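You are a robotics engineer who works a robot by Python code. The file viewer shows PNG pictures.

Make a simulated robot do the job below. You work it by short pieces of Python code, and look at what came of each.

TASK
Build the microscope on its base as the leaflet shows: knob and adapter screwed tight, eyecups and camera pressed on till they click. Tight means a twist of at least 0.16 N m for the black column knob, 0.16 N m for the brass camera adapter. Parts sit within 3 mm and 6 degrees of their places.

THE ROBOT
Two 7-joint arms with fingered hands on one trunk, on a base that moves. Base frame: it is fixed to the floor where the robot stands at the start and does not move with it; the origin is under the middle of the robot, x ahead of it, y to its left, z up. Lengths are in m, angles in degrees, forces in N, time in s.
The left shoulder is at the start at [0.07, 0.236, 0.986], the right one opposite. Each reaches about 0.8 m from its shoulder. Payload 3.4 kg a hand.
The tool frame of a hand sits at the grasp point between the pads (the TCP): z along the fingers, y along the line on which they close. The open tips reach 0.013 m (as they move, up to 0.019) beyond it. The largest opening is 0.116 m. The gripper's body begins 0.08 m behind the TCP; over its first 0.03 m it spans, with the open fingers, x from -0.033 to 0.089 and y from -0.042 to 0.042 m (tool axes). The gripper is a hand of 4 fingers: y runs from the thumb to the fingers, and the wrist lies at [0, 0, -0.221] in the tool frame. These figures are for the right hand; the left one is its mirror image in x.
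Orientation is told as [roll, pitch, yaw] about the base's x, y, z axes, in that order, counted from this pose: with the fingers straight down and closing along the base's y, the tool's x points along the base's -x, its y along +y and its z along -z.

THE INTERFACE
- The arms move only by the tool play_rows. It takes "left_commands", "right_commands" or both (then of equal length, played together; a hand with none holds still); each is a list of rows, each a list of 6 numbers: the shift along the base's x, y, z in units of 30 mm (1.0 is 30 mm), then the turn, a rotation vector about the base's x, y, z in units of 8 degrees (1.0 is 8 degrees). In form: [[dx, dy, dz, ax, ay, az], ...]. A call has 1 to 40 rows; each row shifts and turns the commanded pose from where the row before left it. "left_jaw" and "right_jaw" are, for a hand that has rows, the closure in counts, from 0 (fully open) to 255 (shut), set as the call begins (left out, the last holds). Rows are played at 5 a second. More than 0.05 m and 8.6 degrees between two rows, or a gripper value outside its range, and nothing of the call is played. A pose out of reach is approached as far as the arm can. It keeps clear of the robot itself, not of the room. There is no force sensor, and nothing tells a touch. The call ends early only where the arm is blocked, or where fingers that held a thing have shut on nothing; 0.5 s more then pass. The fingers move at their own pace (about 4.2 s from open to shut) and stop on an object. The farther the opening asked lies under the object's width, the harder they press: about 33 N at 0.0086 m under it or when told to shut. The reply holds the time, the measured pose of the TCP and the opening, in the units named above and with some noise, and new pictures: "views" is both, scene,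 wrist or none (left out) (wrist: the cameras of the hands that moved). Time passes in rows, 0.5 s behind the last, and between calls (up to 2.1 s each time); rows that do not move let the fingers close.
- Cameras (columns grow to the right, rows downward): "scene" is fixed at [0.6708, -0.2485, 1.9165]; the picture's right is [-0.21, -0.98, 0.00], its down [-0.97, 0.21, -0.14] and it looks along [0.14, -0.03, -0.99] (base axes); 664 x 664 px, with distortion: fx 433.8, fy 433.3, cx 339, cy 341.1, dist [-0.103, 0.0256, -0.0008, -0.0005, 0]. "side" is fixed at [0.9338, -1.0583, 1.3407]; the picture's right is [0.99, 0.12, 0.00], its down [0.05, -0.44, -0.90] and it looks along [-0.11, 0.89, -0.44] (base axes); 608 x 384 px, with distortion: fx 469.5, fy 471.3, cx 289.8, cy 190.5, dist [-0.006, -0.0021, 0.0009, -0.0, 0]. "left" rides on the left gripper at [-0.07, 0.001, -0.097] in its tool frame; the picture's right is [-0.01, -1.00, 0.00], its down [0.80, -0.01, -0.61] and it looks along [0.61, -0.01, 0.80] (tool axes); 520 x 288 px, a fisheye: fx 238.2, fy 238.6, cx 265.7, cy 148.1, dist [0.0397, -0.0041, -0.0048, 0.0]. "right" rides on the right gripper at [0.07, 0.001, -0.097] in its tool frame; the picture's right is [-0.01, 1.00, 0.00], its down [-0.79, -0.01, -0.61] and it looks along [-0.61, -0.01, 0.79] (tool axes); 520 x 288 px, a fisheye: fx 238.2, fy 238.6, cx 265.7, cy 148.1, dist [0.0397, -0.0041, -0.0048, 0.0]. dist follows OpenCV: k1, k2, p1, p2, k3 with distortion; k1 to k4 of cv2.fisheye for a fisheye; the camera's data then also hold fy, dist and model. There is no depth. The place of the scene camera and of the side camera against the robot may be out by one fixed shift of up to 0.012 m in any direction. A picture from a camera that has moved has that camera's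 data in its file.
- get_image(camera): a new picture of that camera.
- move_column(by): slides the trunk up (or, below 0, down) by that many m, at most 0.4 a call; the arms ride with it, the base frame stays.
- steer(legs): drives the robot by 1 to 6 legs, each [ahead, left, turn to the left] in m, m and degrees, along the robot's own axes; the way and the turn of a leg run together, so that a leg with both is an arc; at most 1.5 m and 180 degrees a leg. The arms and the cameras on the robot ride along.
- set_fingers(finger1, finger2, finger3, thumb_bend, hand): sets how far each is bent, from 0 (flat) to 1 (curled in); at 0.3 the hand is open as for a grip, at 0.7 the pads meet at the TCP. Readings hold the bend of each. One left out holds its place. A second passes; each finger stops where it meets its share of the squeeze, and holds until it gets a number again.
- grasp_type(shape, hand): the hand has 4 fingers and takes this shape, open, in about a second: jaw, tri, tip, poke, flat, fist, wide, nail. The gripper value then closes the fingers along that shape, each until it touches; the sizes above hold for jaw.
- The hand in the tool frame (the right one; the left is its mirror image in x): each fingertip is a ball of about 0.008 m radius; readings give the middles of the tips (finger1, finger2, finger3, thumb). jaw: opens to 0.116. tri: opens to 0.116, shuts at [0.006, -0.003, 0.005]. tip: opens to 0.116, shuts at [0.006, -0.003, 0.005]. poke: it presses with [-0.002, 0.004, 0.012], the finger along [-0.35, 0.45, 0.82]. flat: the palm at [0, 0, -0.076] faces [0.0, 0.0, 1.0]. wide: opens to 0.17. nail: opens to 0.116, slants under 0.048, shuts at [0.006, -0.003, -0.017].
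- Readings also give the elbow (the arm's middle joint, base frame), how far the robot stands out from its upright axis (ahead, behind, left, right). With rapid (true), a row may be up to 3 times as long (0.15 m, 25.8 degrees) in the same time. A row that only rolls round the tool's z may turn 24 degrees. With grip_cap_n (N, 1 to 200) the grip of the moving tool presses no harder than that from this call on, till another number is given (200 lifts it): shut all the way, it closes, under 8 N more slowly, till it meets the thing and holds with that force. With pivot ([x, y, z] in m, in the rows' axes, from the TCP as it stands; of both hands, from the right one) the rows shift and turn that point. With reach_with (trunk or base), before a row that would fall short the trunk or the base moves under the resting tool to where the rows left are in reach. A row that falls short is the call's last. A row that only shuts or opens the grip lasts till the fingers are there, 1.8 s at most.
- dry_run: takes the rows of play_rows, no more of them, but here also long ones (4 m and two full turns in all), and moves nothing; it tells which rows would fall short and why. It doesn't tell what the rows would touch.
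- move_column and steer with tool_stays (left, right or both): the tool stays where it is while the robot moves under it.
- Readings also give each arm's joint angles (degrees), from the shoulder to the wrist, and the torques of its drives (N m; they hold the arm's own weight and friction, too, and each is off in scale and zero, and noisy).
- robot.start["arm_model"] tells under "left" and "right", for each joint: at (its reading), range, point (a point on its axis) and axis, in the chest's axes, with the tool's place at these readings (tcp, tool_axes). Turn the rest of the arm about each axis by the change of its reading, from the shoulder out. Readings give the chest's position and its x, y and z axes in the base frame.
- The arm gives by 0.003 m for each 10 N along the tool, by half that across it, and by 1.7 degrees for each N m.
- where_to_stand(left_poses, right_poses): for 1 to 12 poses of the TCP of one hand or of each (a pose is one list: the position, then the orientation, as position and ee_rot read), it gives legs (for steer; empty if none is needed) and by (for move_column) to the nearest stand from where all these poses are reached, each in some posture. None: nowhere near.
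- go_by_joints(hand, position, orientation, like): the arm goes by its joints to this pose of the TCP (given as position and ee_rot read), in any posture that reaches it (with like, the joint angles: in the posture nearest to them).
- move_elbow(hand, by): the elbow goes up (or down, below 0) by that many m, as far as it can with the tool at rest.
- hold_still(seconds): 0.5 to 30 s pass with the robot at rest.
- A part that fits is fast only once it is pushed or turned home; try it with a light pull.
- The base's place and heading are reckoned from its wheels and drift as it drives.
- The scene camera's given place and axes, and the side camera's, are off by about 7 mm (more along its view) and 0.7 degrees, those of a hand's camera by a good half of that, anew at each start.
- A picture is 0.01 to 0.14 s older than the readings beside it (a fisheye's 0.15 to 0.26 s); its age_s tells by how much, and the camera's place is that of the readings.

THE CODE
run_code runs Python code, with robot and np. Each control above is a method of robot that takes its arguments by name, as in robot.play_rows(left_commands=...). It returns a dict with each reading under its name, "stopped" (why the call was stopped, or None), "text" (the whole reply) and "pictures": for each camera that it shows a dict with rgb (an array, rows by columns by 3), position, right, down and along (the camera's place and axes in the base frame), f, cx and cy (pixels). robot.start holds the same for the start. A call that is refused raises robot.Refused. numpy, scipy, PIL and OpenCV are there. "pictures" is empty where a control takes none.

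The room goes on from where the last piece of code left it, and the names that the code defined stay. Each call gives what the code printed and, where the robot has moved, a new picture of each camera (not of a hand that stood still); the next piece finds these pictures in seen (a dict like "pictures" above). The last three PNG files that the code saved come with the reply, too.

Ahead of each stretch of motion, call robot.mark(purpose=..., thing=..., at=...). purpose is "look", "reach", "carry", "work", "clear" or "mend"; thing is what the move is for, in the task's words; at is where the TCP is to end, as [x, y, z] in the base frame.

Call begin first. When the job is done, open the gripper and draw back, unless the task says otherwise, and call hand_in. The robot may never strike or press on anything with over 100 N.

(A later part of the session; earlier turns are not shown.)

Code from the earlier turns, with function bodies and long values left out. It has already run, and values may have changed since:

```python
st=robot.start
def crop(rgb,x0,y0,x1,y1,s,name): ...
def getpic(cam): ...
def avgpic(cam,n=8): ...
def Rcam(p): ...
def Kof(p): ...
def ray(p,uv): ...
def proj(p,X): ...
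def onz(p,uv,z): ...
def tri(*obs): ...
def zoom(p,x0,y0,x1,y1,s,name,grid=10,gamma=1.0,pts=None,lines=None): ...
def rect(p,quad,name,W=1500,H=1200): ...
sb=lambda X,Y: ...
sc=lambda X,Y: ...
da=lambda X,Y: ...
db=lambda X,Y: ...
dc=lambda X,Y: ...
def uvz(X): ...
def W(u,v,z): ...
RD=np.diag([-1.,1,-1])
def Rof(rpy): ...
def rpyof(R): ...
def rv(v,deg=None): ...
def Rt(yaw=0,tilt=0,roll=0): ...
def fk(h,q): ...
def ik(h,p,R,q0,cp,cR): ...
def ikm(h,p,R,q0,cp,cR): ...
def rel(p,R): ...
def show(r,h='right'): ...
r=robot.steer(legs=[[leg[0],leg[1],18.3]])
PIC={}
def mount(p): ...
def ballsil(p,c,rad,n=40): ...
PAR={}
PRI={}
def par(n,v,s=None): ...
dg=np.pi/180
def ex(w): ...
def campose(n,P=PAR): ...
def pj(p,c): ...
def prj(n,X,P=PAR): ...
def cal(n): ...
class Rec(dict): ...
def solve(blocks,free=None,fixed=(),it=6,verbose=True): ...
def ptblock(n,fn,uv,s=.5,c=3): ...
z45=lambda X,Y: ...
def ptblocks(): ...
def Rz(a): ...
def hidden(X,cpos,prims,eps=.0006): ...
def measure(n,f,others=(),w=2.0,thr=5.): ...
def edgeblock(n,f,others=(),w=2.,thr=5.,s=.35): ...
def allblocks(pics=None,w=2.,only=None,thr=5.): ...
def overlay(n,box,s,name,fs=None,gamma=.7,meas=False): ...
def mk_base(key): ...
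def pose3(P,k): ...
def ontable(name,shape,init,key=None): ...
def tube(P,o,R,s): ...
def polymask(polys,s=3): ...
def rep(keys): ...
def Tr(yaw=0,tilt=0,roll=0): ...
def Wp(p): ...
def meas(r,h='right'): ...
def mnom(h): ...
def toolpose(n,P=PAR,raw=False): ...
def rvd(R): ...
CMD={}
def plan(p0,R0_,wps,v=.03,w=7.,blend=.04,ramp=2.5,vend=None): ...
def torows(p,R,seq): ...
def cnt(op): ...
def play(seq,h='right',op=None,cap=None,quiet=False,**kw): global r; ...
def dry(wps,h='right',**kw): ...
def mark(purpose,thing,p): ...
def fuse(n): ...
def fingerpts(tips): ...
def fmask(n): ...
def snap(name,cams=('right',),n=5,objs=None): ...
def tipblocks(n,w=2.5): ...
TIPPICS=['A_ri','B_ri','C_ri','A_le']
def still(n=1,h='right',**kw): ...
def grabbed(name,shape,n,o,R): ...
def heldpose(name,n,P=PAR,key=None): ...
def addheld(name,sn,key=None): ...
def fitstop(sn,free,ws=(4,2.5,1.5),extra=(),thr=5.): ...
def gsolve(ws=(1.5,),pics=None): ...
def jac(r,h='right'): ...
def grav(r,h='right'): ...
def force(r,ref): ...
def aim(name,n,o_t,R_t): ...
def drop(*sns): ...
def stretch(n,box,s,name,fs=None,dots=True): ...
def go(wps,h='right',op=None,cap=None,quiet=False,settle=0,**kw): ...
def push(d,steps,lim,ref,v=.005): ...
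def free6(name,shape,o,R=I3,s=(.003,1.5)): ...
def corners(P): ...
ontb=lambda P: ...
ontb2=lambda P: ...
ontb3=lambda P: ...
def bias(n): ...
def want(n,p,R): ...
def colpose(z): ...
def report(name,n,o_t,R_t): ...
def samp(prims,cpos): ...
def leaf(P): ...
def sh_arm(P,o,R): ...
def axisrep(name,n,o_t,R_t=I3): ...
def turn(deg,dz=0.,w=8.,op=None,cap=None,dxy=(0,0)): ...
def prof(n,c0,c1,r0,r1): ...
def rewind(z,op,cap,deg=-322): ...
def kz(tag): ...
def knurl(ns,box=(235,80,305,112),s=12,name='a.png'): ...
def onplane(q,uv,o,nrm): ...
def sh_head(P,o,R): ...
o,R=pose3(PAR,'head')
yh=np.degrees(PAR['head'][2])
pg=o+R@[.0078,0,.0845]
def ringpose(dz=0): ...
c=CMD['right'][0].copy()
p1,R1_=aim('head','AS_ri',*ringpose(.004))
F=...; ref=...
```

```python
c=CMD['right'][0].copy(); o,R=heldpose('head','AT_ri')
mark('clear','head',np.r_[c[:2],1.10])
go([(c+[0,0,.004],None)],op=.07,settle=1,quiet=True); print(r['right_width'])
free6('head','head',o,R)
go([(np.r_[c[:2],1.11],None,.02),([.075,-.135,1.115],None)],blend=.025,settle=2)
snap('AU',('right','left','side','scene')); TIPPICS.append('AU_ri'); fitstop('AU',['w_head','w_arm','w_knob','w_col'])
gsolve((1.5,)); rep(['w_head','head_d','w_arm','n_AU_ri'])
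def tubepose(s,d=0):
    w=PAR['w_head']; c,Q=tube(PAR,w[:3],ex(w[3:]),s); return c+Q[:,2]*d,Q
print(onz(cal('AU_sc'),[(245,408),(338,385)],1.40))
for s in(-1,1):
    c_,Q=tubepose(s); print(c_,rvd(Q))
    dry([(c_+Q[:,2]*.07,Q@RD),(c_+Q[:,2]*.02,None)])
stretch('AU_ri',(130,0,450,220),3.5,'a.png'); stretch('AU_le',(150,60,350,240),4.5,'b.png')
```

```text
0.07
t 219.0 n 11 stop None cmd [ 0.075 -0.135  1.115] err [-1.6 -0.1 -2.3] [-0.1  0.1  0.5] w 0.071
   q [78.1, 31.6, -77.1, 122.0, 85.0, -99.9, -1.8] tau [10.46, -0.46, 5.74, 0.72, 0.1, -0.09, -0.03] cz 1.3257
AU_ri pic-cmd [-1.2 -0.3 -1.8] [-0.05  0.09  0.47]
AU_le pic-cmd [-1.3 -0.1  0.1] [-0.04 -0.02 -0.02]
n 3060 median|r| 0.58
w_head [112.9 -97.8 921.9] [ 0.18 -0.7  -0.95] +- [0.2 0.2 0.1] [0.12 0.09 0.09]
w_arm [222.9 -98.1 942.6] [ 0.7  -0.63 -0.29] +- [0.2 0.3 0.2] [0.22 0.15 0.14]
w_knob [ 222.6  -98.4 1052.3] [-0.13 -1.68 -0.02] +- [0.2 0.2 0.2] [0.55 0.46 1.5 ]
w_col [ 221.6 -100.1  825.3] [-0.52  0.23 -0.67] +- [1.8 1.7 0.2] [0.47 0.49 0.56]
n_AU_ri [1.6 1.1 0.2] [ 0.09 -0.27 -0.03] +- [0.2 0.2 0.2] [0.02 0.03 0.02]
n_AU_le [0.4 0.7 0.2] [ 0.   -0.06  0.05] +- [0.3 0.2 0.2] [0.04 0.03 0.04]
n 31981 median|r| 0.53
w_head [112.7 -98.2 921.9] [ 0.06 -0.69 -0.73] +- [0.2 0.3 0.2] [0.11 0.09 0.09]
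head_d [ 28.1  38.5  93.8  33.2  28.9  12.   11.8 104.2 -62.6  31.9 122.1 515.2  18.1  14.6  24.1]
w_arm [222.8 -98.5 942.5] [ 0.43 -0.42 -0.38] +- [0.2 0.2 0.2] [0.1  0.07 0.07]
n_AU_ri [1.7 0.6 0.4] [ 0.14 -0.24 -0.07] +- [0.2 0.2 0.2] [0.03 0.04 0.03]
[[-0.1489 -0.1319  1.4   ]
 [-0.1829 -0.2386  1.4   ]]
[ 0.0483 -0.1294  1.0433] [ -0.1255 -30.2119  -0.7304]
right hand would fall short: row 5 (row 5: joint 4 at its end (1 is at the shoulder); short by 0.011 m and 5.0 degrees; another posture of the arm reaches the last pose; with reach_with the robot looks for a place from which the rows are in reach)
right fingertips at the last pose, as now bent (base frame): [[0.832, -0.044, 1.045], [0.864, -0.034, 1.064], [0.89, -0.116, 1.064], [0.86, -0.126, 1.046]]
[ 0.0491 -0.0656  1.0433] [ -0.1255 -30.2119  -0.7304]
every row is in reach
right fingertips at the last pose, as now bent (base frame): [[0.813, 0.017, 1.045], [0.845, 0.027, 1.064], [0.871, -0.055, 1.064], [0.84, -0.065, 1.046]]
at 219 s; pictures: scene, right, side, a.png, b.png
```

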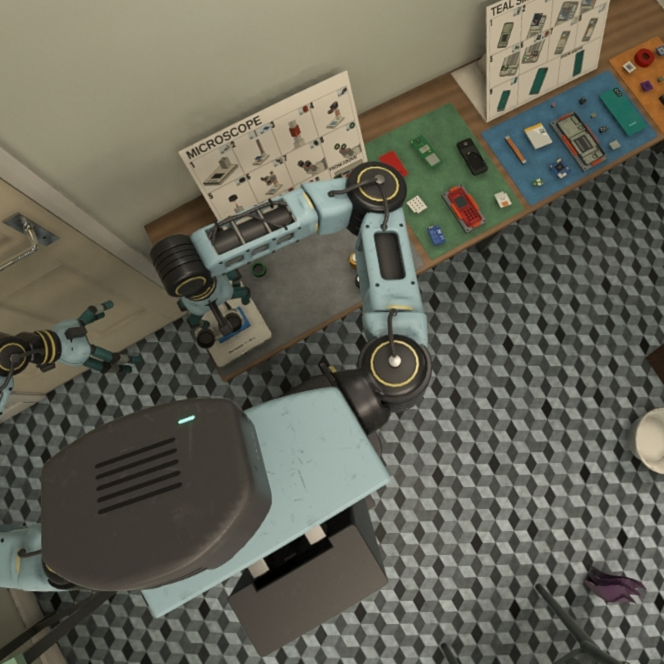

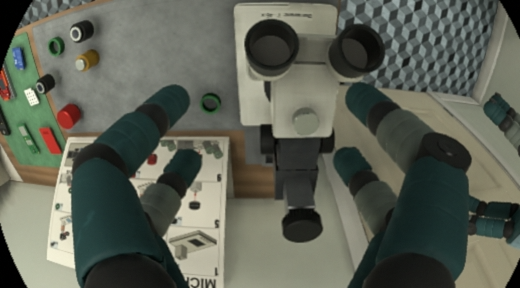

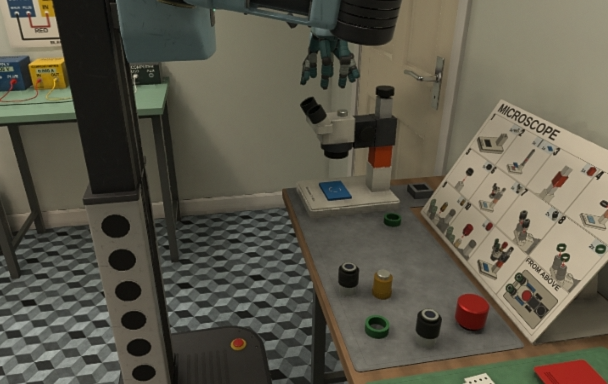

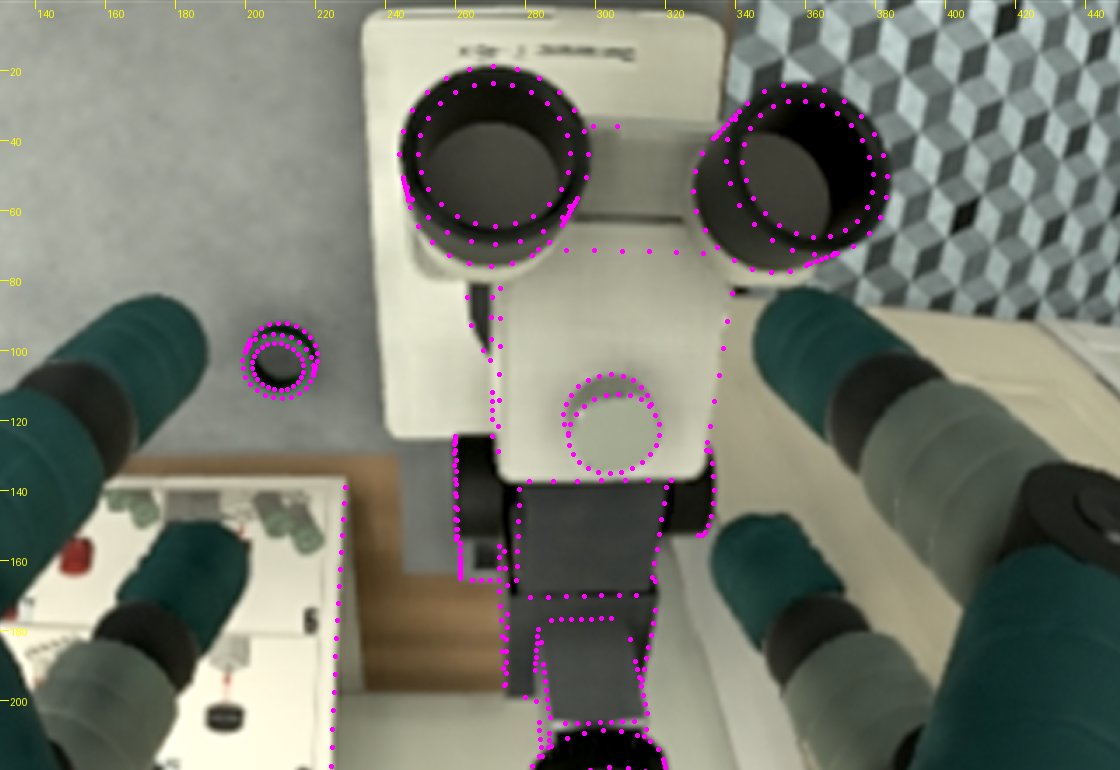

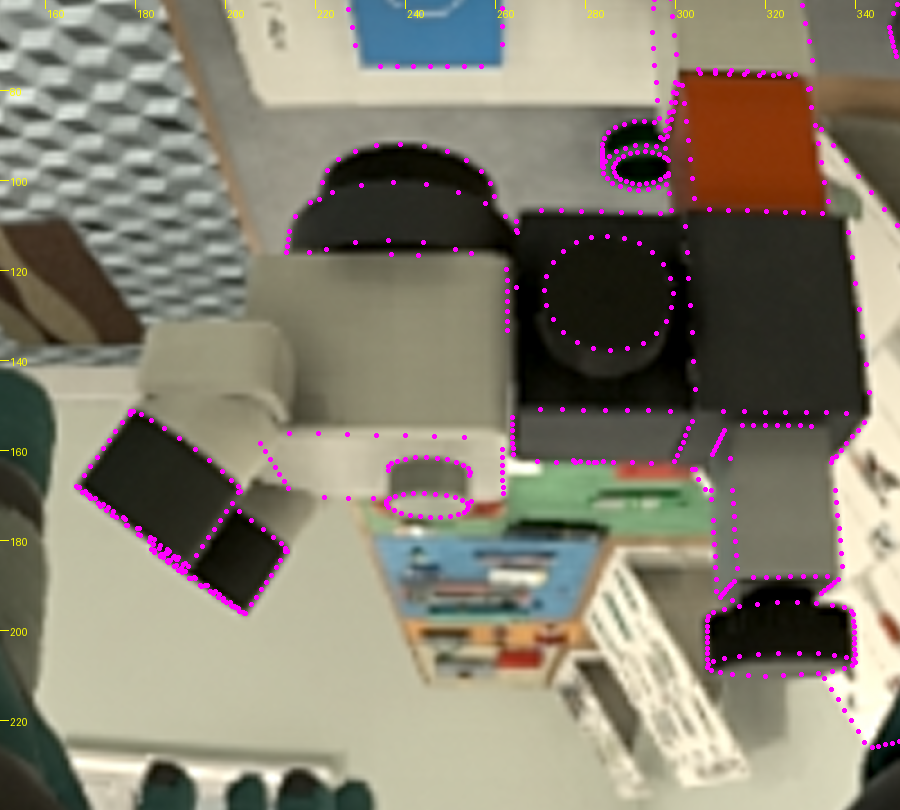

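```python
r_before=r
pg=np.r_[PAR['ep1'][:2],PAR['zt'][0]+.041]
mark('reach','eyepiece',pg)
r=robot.steer(legs=[[-0.05,-0.07,0]],tool_stays='left'); show(r); show(r,'left'); print(r['robot x, y, heading'],r_before['robot x, y, heading'])
for hd in('right','left'): CMD[hd]=list(meas(r,hd))
_snap=snap
def snap(name,cams=('right',),n=5):
    _snap(name,cams,n)
    for c,s in (('side','D0'),('scene','S0')):
        if c in cams: PIC[name+'_'+c[:2]]['Rc']=PIC[s]['Rc']; PIC[name+'_'+c[:2]]['pc']=PIC[s]['pc']
snap('AV',('right','left'))
for n in('AV_ri','AV_le'): PRI['n_'+n]=(np.zeros(6),np.array([.004,.004,.0006,.1*dg,.1*dg,.6*dg]))
fitstop('AV',[],ws=(6,4,2.5,1.5))
stretch('AV_le',(150,10,400,240),3.5,'b.png')
```

```text
t 221.6 stop None | uvz [ 0.0232 -0.2064  1.113 ] rpy_t [ 0.8  0.4 -0.3] w 0.071
   q [78.2, 31.6, -77.0, 122.0, 85.1, -100.1, -1.7] tau [11.15, -0.08, 5.73, 1.06, 0.07, -0.05, 0.06] chest [0.5224, -0.2095, 1.3247]
t 221.6 stop None | uvz [0.1485 0.0855 1.0595] rpy_t [ 0.3 29.9 89.3] w 0.116
   q [65.5, 67.4, -72.6, 98.8, -73.0, 71.9, 25.1] tau [9.54, 2.8, 6.19, 1.22, 0.36, -0.22, 0.03] chest [0.5224, -0.2095, 1.3247]
[0.516, -0.216, 17.2] [0.5439, -0.1284, 17.6]
AV_ri pic-cmd [0.2 0.4 0.1] [0.03 0.03 0.01]
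AV_le pic-cmd [0.2 0.1 0.6] [-0.05 -0.04 -0.01]
n 1303 median|r| 0.6
n_AV_ri [ 0.1 -0.9  0.7] [ 0.03 -0.1  -0.01] +- [0.2 0.3 0.2] [0.03 0.04 0.03]
n_AV_le [1.3 0.4 0.5] [-0.07  0.09 -0.23] +- [0.3 0.2 0.2] [0.04 0.03 0.06]
at 222 s; pictures: scene, right, side, b.png
```

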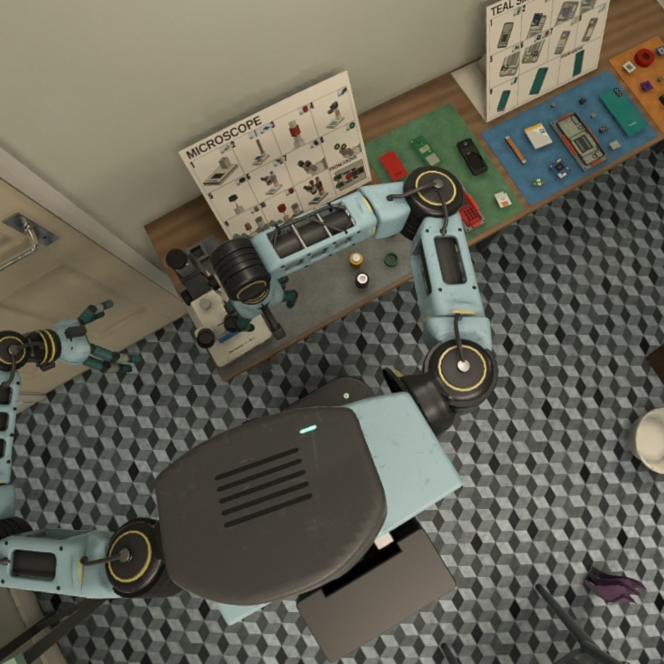

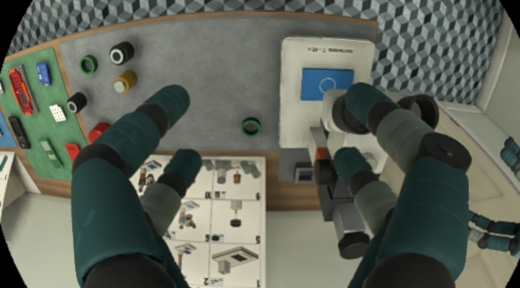

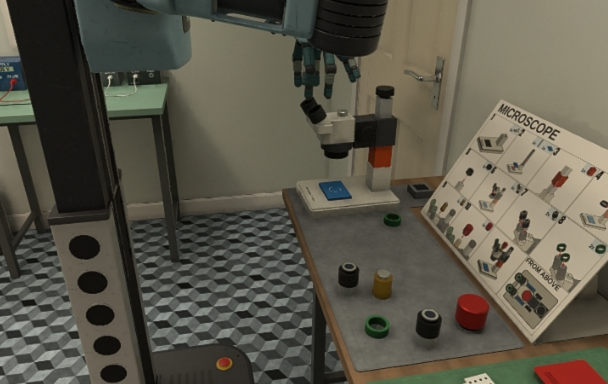

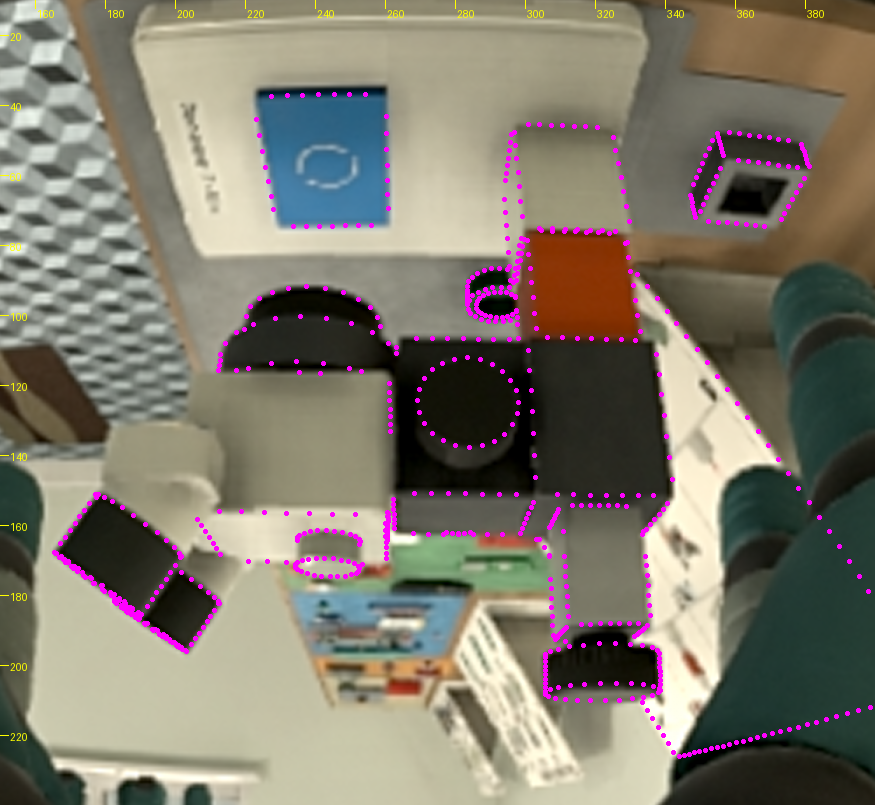

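```python
NOISE=[.0008]*3+[.1*dg]*3
for s in(-1,1):
    c_,Q=tubepose(s); dry([(c_+Q[:,2]*.09,Q@RD),(c_+Q[:,2]*.02,None)])
go([(pg+[0,0.02,.17],Tr(0)),(pg+[0,0,.045],None)],op=.04,blend=.07,settle=2)
snap('AW',('right',)); TIPPICS.append('AW_ri'); fitstop('AW',[],ws=(3,1.5))
gsolve((2,1.5)); rep(['ep1','ep_d','adp','adp_d','cup1','cup_d','n_AW_ri']); print(bias('AW_ri')[0],rvd(bias('AW_ri')[1]))
stretch('AW_ri',(60,20,400,260),3.5,'a.png')
```

```text
every row is in reach
right fingertips at the last pose, as now bent (base frame): [[0.833, -0.042, 1.047], [0.865, -0.034, 1.066], [0.891, -0.116, 1.066], [0.861, -0.125, 1.047]]
every row is in reach
right fingertips at the last pose, as now bent (base frame): [[0.814, 0.018, 1.047], [0.846, 0.027, 1.066], [0.872, -0.055, 1.066], [0.841, -0.064, 1.047]]
t 225.8 n 16 stop None cmd [ 0.0322 -0.4432  0.8889] err [1.2 0.2 0. ] [ 0.   0.1 -0.1] w 0.0393
   q [53.5, 69.0, -89.8, 113.2, 62.8, -64.9, -40.4] tau [8.23, 4.54, 5.11, 2.35, -0.05, -0.1, 0.03] cz 1.3263
AW_ri pic-cmd [0.1 0.2 0.2] [ 0.03  0.12 -0.15]
n 263 median|r| 0.68
n_AW_ri [ 1.1  0.3 -0.9] [-0.13 -0.03 -0.1 ] +- [0.2 0.1 0.2] [0.04 0.07 0.02]
n 34679 median|r| 0.57
n 33624 median|r| 0.53
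ep1 [  32.1 -443.3]
ep_d [13.3 17.6 12.2 21.8 47.1 53.3]
adp [  89.2 -461.9]
adp_d [16.1 10.8 36.5 43.5]
cup1 [  46.6 -546.1]
cup_d [19.  13.8 14.2]
n_AW_ri [ 1.   0.2 -1. ] [-0.12 -0.04 -0.09] +- [0.3 0.3 0.2] [0.04 0.07 0.03]
[ 0.0012  0.0002 -0.0007] [-0.0873  0.0856 -0.2368]
at 226 s; pictures: scene, right, side, a.png
```

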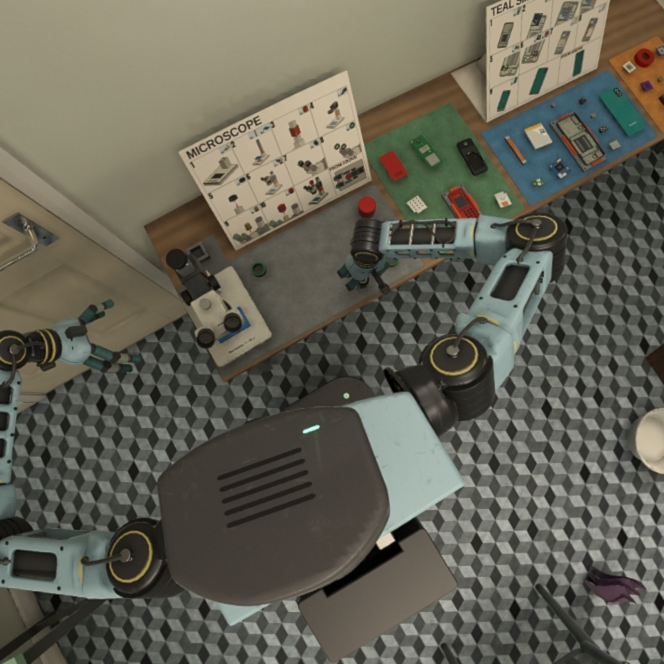

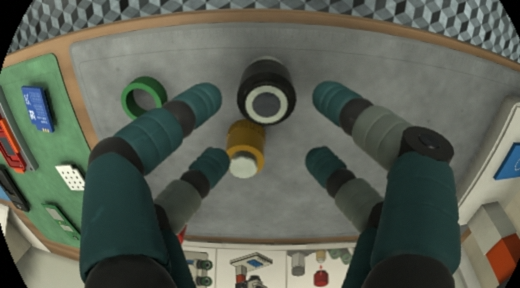

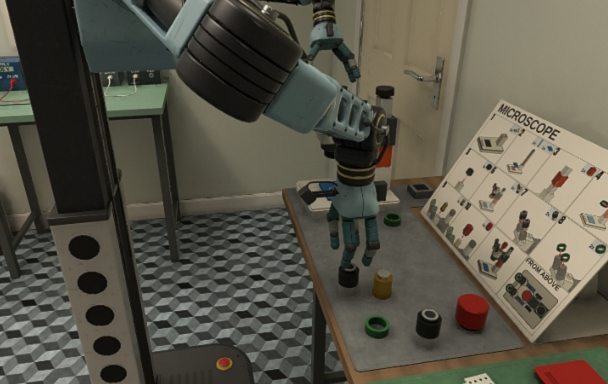

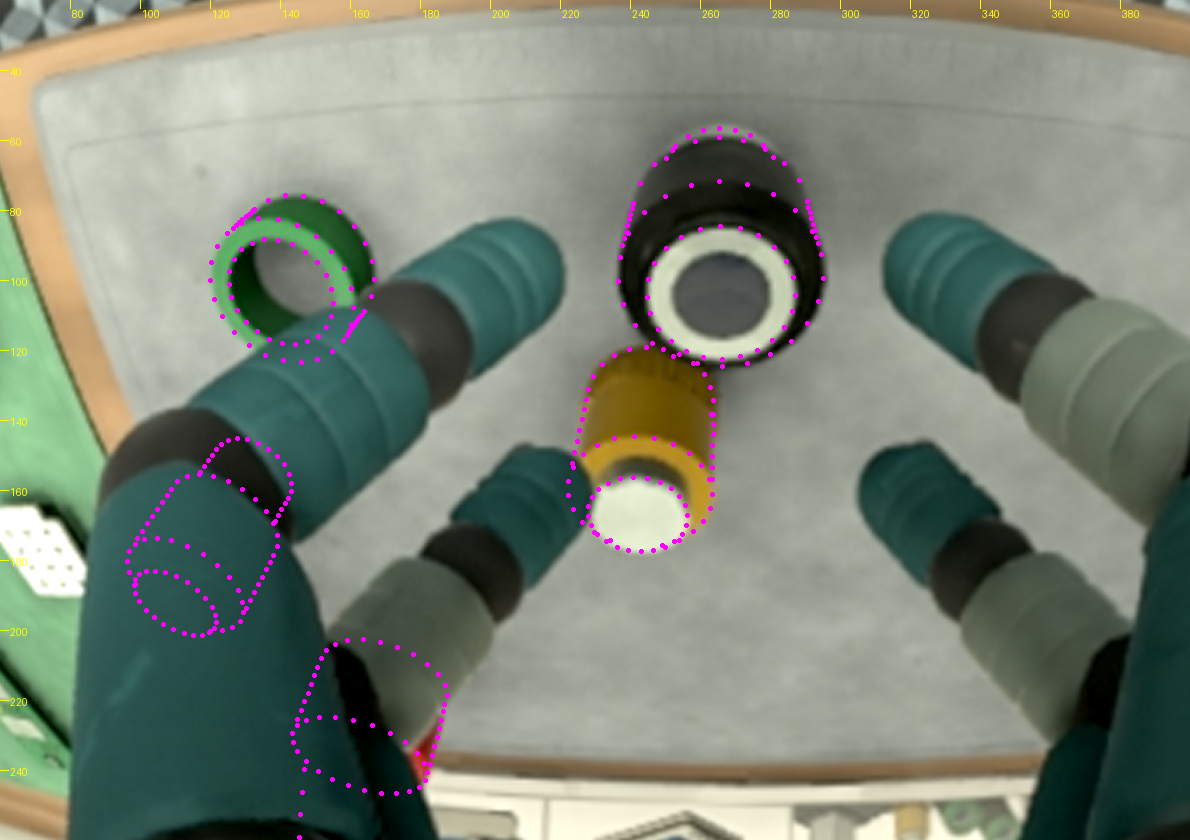

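```python
def pickround(name,shape,sn,hz,yaw,cap,op=.032,tag='g'):
    o,R=pose3(PAR,name); p1,R1_=want(sn+'_ri',o+[0,0,hz],Tr(yaw))
    go([(p1+[0,0,.028],R1_),(p1,None)],op=op,v=.012,blend=.015,quiet=True); rf=r
    still(1,op=0,cap=cap); print(r['right_fingertips'],force(r,rf))
    snap(sn+tag,('right',),n=4); fitstop(sn+tag,[],ws=(3,1.5)); drop(sn+tag)
    grabbed(name,shape,sn+tag+'_ri',o,Rz(yaw*dg)); k='h_'+name; print(PAR[k]*1000)
    PRI[k]=(np.r_[0,0,PAR[k][2],0,0,0],np.array([.0012,.002,.001,1.5*dg,1.5*dg,.05*dg]))
pickround('ep1','ep','AW',.040,0,14)
c_,Q=tubepose(-1); ax=Q[:,2]
p1,R1_=aim('ep1','AWg_ri',c_+ax*.007,Q); c=CMD['right'][0].copy()
mark('carry','eyepiece',p1-ax*.029)
go([(c+[0,0,.06],None,.018),([.005,-.30,1.09],Tr(0,22)),(p1+ax*.035,R1_),(p1,None,.01)],blend=.04,settle=3); ref=r
snap('AX',('right','left','side')); addheld('ep1','AX'); fitstop('AX',['h_ep1'],ws=(3,2,1.5))
axisrep('ep1','AX_ri',*tubepose(-1))
stretch('AX_ri',(170,0,400,220),4,'a.png'); stretch('AX_le',(140,140,260,260),7,'b.png'); stretch('AX_si',(275,55,355,135),9,'c.png')
```

```text
t 228.7 n 1 stop None cmd [ 0.0309 -0.4434  0.8436] err [1.  0.9 0.7] [-0.1  0.3 -0. ] w 0.0159
   q [49.5, 64.3, -91.4, 105.9, 59.8, -59.7, -41.1] tau [8.19, 4.76, 4.89, 2.35, 0.0, -0.04, 0.01] cz 1.3263
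[[0.0188, 0.0134, 0.0034], [-0.0188, 0.0135, 0.0039], [-0.02, -0.0134, 0.0039], [0.0193, -0.0126, 0.0024]] [-1.01 -0.97  3.04  0.19 -0.08  0.02]
AWg_ri pic-cmd [ 1.2 -0.2  0.6] [-0.05  0.26 -0.  ]
n 116 median|r| 0.4
n_AWg_ri [ 1.   0.7 -0.6] [-0.12 -0.01  0.01] +- [0.2 0.2 0.2] [0.04 0.08 0.03]
[ 0.9274 -0.1479 40.7376  0.      0.      0.    ]
t 231.5 n 25 stop None cmd [ 0.0229 -0.1295  1.0851] err [  -8.8 -217.5  -57.5] [-0.1 15.7  0.5] w 0.0155
   q [62.4, 68.7, -83.2, 144.0, 54.5, -83.1, -14.5] tau [7.65, 2.85, 4.52, 2.16, -0.17, 0.12, -0.02] cz 1.3249
AX_ri pic-cmd [  -8.7 -217.2  -56.6] [-0.13 15.82  0.5 ]
AX_le pic-cmd [ 0.2 -0.2  1.7] [-0.   -0.12 -0.05]
n 2013 median|r| 0.51
h_ep1 [ 1.9 -0.1 40. ] [-0.11  1.74  0.  ] +- [0.2 0.4 0.2] [0.44 0.21 0.05]
n_AX_ri [1.4 0.1 0. ] [-0.03 -0.03 -0.04] +- [0.2 0.3 0.2] [0.03 0.05 0.03]
n_AX_le [ 0.5  0.7 -0.7] [-0.08  0.15 -0.02] +- [0.3 0.2 0.2] [0.04 0.03 0.04]
offset [ -46.5 -217.6  -35.1] axis lean deg [17.02 -0.16]
at 231 s; pictures: scene, right, side, a.png, b.png, c.png
```

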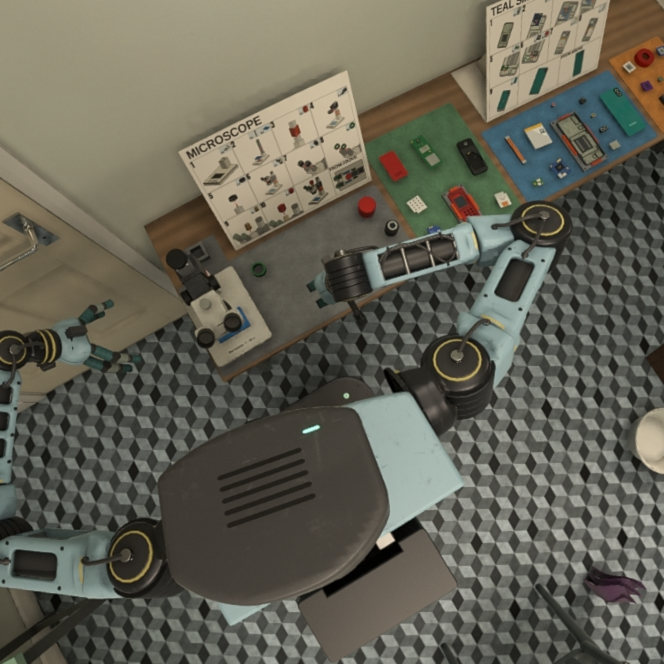

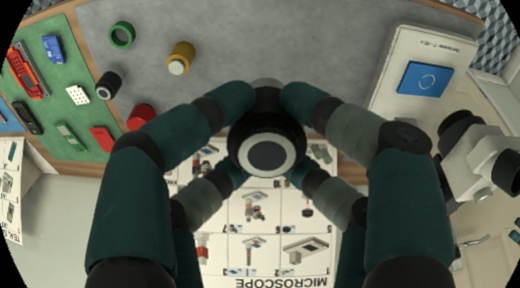

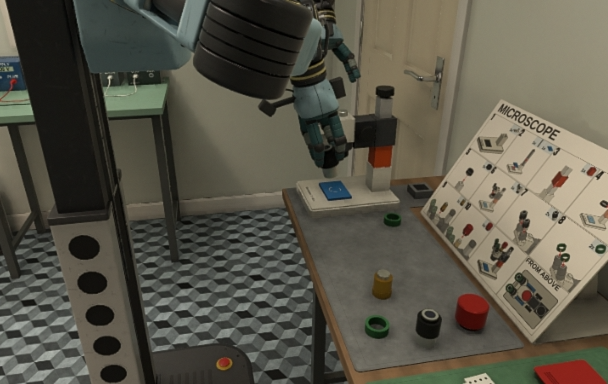

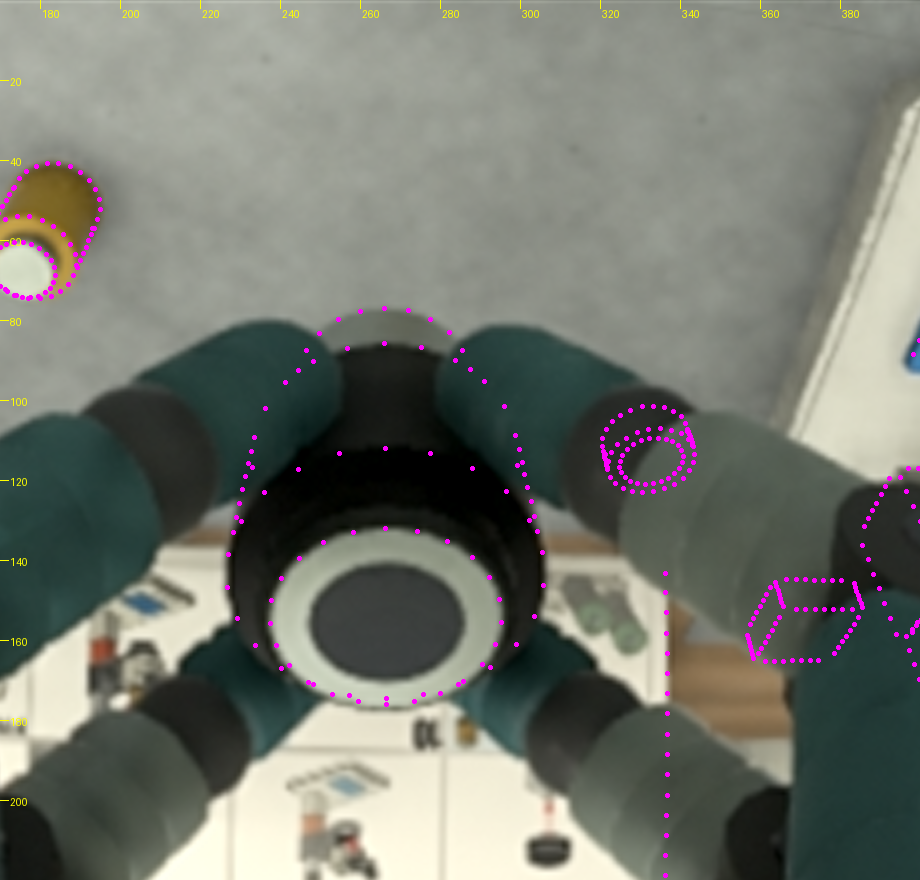

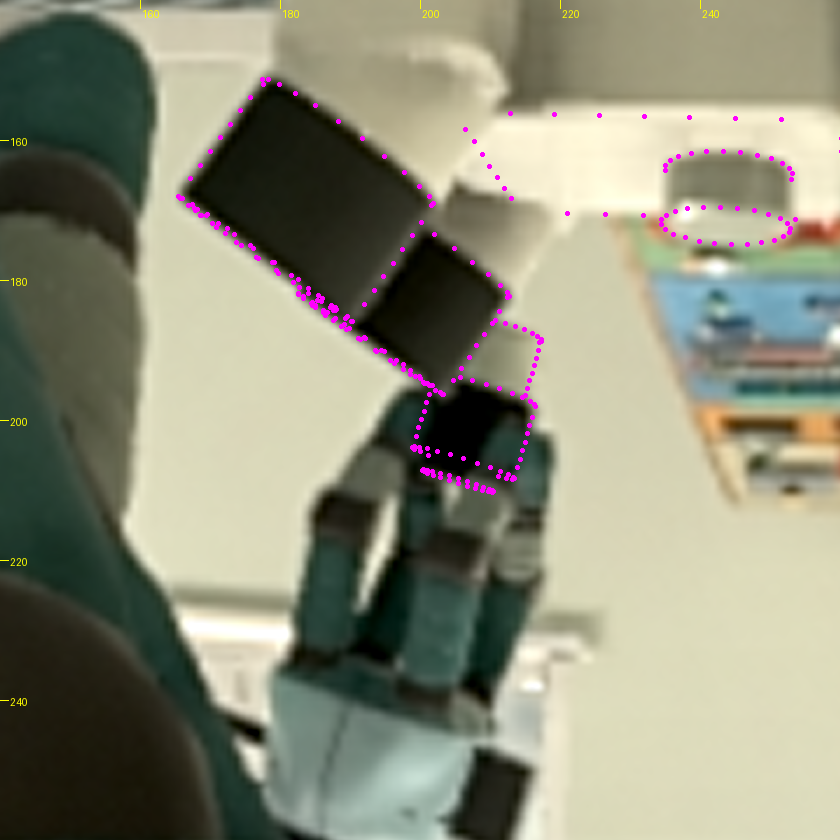

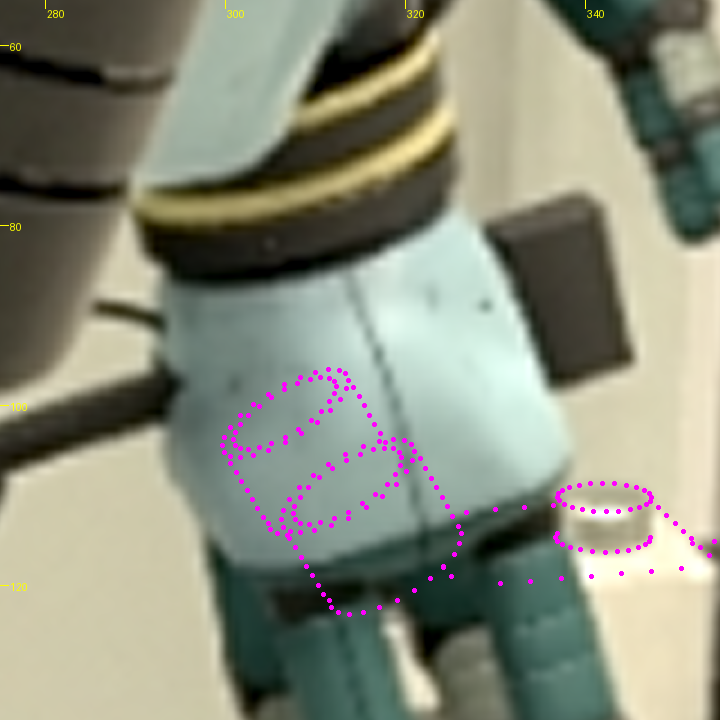

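```python
print([l for l in r['text'].split('\n') if not l.startswith(('left_','right_','chest','stands','trunk','robot'))], [k for k in r if k not in st])
drop('AX')
CMD['right']=list(toolpose('AX_ri',raw=True))
def ok(wps,h='right',**kw):
    d=robot.dry_run(**{h+'_commands':torows(*CMD[h],plan(*CMD[h],wps,**kw))})
    if 'every row is in reach' not in d['text']: raise Exception(d['text'])
def gos(wps,h='right',op=None,cap=None,settle=0,**kw):
    ok(wps,h,**kw); go(wps,h,op,cap,settle=settle,**kw)
    if np.linalg.norm(meas(r,h)[0]-CMD[h][0])>.008: raise Exception('off: '+r['text'][:300])
gos([([.045,-.25,1.115],Tr(0,15)),(p1+ax*.035,R1_)],blend=.04)
```

```text
['t: 231.5', 'right hand out of reach, approached as far as the arm can: row 11 (row 11: joint 4 at its end (1 is at the shoulder); short by 0.016 m and 2.0 degrees)', "right joints allow a turn about the tool's z of: [190.0, -160.0]"] ['right hand out of reach, approached as far as the arm can', "right joints allow a turn about the tool's z of", 'cmd']
t 235.2 n 11 stop None cmd [ 0.0052 -0.1293  1.1153] err [1.7 0.2 0.8] [0.1 0.  0. ] w 0.0155
   q [90.5, 10.4, -94.7, 130.4, 60.4, -100.8, 27.7] tau [9.91, -0.39, 5.83, 0.12, -0.45, -0.26, 0.01] cz 1.3297
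at 235 s; pictures: scene, right, side
```

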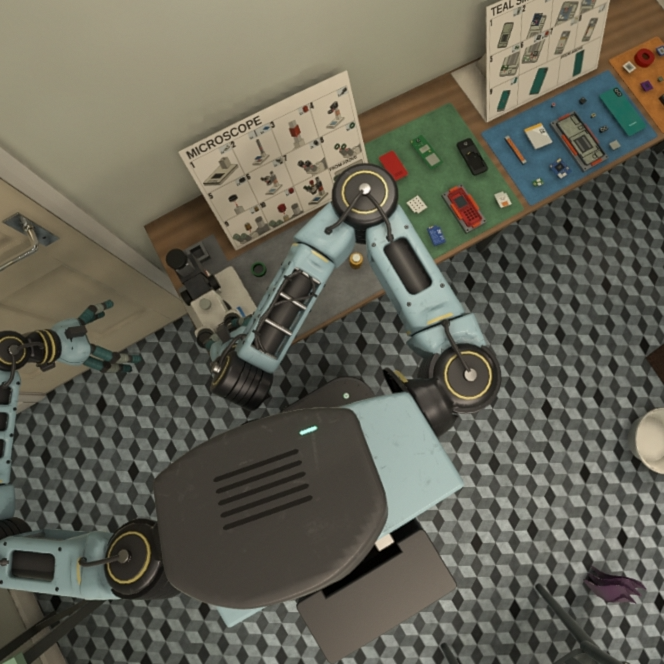

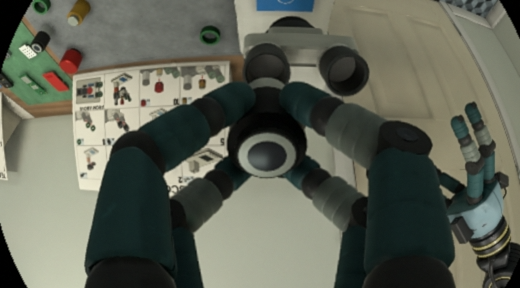

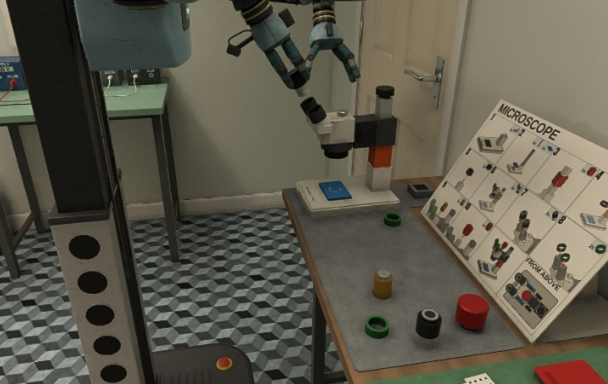

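```python
gos([(p1+[-.0012,0,-.0006]-ax*.001,None)],v=.01,settle=2); ref=r
snap('AX',('right','left','side')); addheld('ep1','AX'); fitstop('AX',['h_ep1'],ws=(3,2,1.5))
axisrep('ep1','AX_ri',*tubepose(-1))
stretch('AX_ri',(190,30,400,200),4,'a.png'); stretch('AX_le',(140,140,260,260),7,'b.png'); stretch('AX_si',(275,55,355,135),8,'c.png')
```

```text
t 237.4 n 8 stop None cmd [ 0.0222 -0.1295  1.0837] err [ 1.8 -0.5  0.3] [0.1 0.  0. ] w 0.0155
   q [88.2, 11.2, -99.7, 127.4, 55.0, -96.6, 26.1] tau [10.31, 0.32, 6.0, 0.91, -0.44, -0.26, 0.02] cz 1.3297
AX_ri pic-cmd [ 1.3 -0.5  1.1] [ 0.08 -0.03  0.07]
AX_le pic-cmd [0.7 0.6 0.3] [-0.04 -0.07  0.05]
n 2191 median|r| 0.53
h_ep1 [ 1.8 -0.2 40.5] [-0.03  2.17 -0.  ] +- [0.2 0.4 0.2] [0.42 0.21 0.05]
n_AX_ri [0.5 0.4 0.1] [0.07 0.11 0.04] +- [0.2 0.2 0.2] [0.02 0.03 0.03]
n_AX_le [-0.2  0.3  0.6] [-0.06  0.09 -0.1 ] +- [0.3 0.2 0.2] [0.05 0.03 0.05]
offset [-2.2 -0.1  7.5] axis lean deg [ 2.01 -0.39]
at 237 s; pictures: scene, right, side, a.png, b.png, c.png
```

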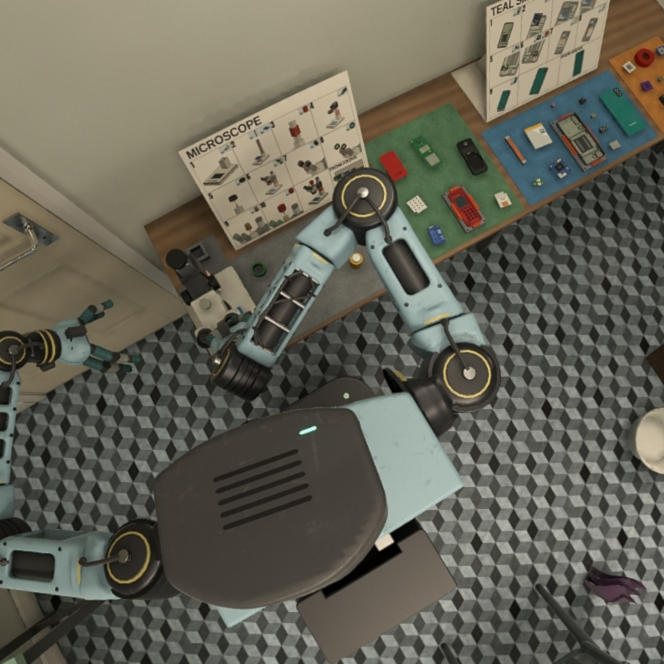

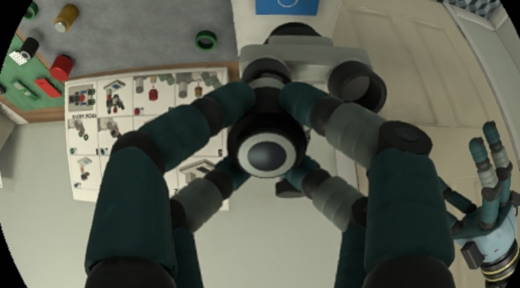

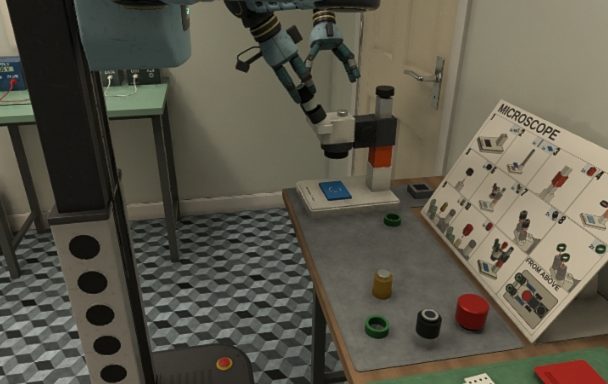

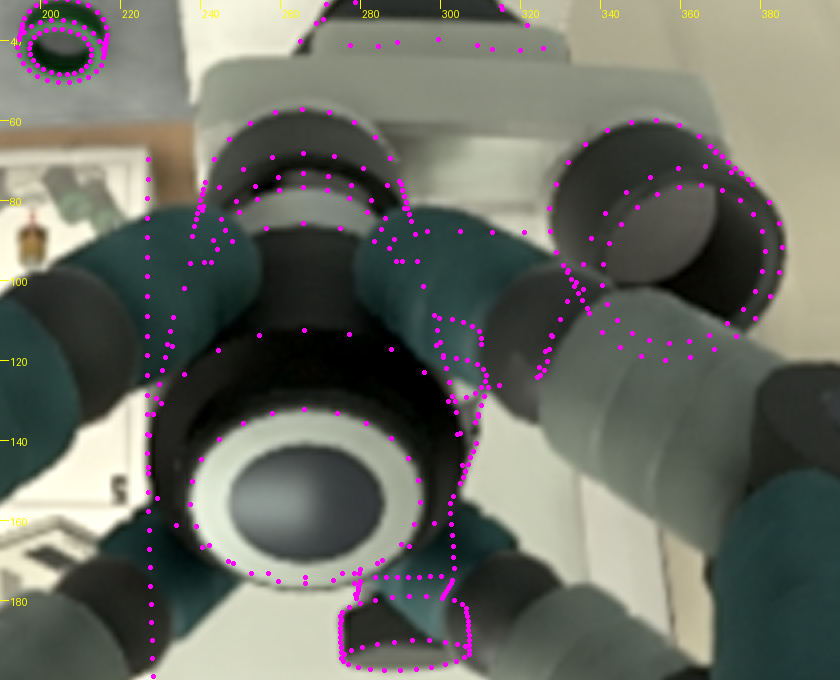

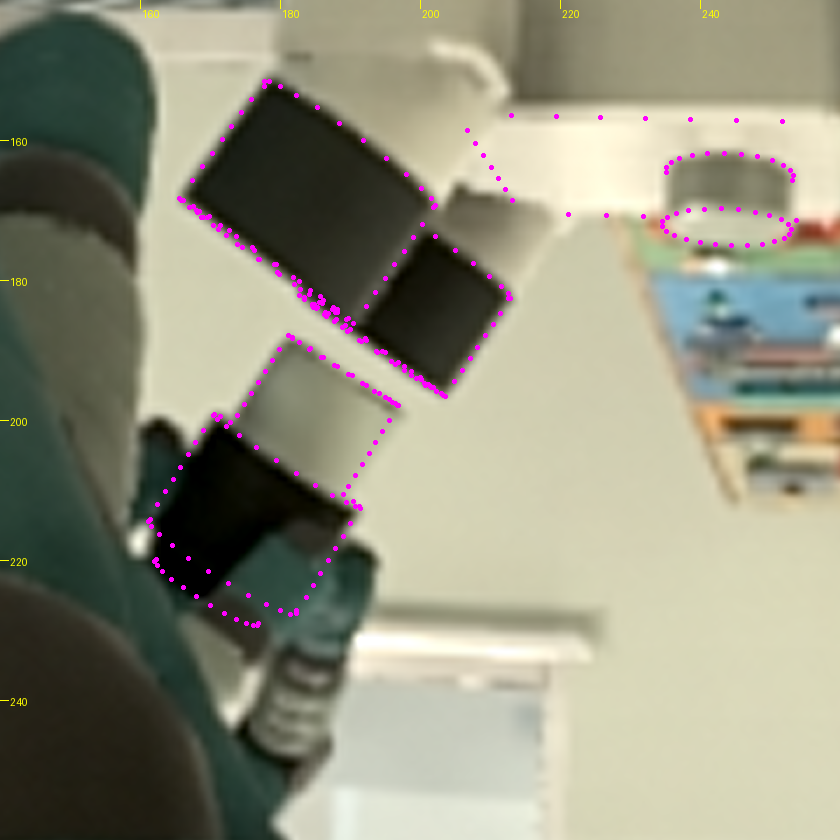

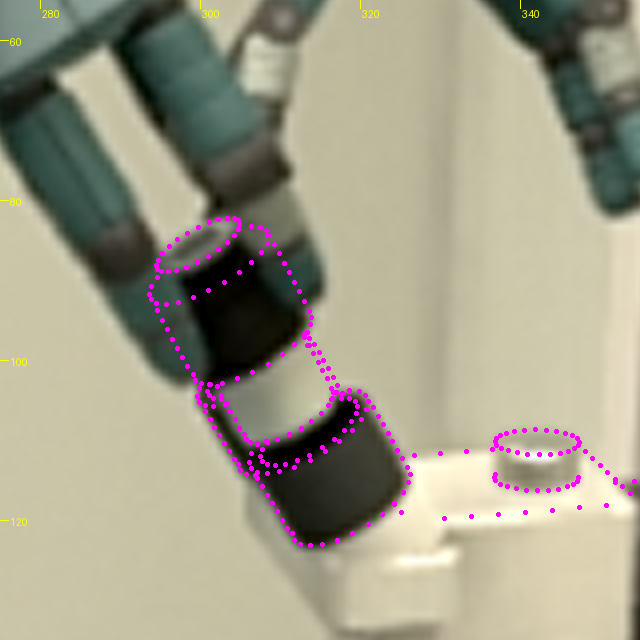

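```python
def aimax(name,n,o_t,ax):
    o,R=heldpose(name,n); w=np.cross(R[:,2],ax); return aim(name,n,o_t,ex(w)@R)
p1,R1_=aimax('ep1','AX_ri',c_+ax*.003-Q[:,0]*.0002,ax)
go([(p1,R1_),(p1-ax*.008,None)],v=.003,blend=.001); F=force(r,ref); print(F,F[:3]@Q)
if F[:3]@ax>-4:
    go([(CMD['right'][0]-ax*.013,None)],v=.005); F=force(r,ref); print(F[:3]@Q)
    if F[:3]@ax>-4: push(-ax,[.006,.002],4.5,ref)
snap('AY',('right','left','side'),n=4); addheld('ep1','AY'); fitstop('AY',['h_ep1'],ws=(3,2,1.5)); axisrep('ep1','AY_ri',*tubepose(-1))
stretch('AY_le',(140,140,260,260),6,'b.png'); stretch('AY_si',(275,65,355,145),8,'c.png'); drop('AY')
```

```text
t 239.2 n 6 stop None cmd [ 0.0289 -0.1291  1.0732] err [ 0.3  0.  -0.2] [ 0.2  0.  -0. ] w 0.0155
   q [87.7, 10.4, -102.2, 126.1, 51.7, -96.2, 27.0] tau [10.51, 0.67, 5.98, 0.84, -0.57, -0.35, -0.01] cz 1.3297
[ 0.15  0.03 -0.3   0.09  0.18  0.09] [-0.0224  0.0311 -0.3346]
t 240.8 n 5 stop None cmd [ 0.0355 -0.1292  1.062 ] err [ 0.6 -0.3 -0.4] [ 0.2  0.  -0.1] w 0.0156
   q [86.9, 10.6, -103.7, 124.8, 50.1, -94.7, 26.4] tau [10.39, 0.78, 5.93, 1.1, -0.55, -0.45, 0.0] cz 1.3297
[-0.3942 -0.8748  0.3594]
cmd [ 0.0385 -0.1292  1.0568] err [-0.2  0.7  0.9] F [ 2.14  0.7  -5.01  0.04  0.22  0.07] w 0.0158
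AY_ri pic-cmd [-0.3  0.9  2. ] [ 0.14  0.13 -0.07]
AY_le pic-cmd [-0.6  0.1  0.7] [-0.07 -0.15  0.06]
n 2053 median|r| 0.57
h_ep1 [-0.1 -0.1 39.7] [-0.18  0.35 -0.  ] +- [0.5 0.6 0.2] [0.64 0.45 0.05]
n_AY_ri [ 1.3 -0.6  0.6] [-0.06  0.1  -0.08] +- [0.2 0.2 0.2] [0.02 0.03 0.03]
n_AY_le [0.2 0.5 0.8] [-0.03  0.15 -0.06] +- [0.3 0.2 0.2] [0.05 0.03 0.05]
offset [  1.6  -0.  -21.5] axis lean deg [-1.67  0.04]
at 242 s; pictures: scene, right, side, b.png, c.png
```

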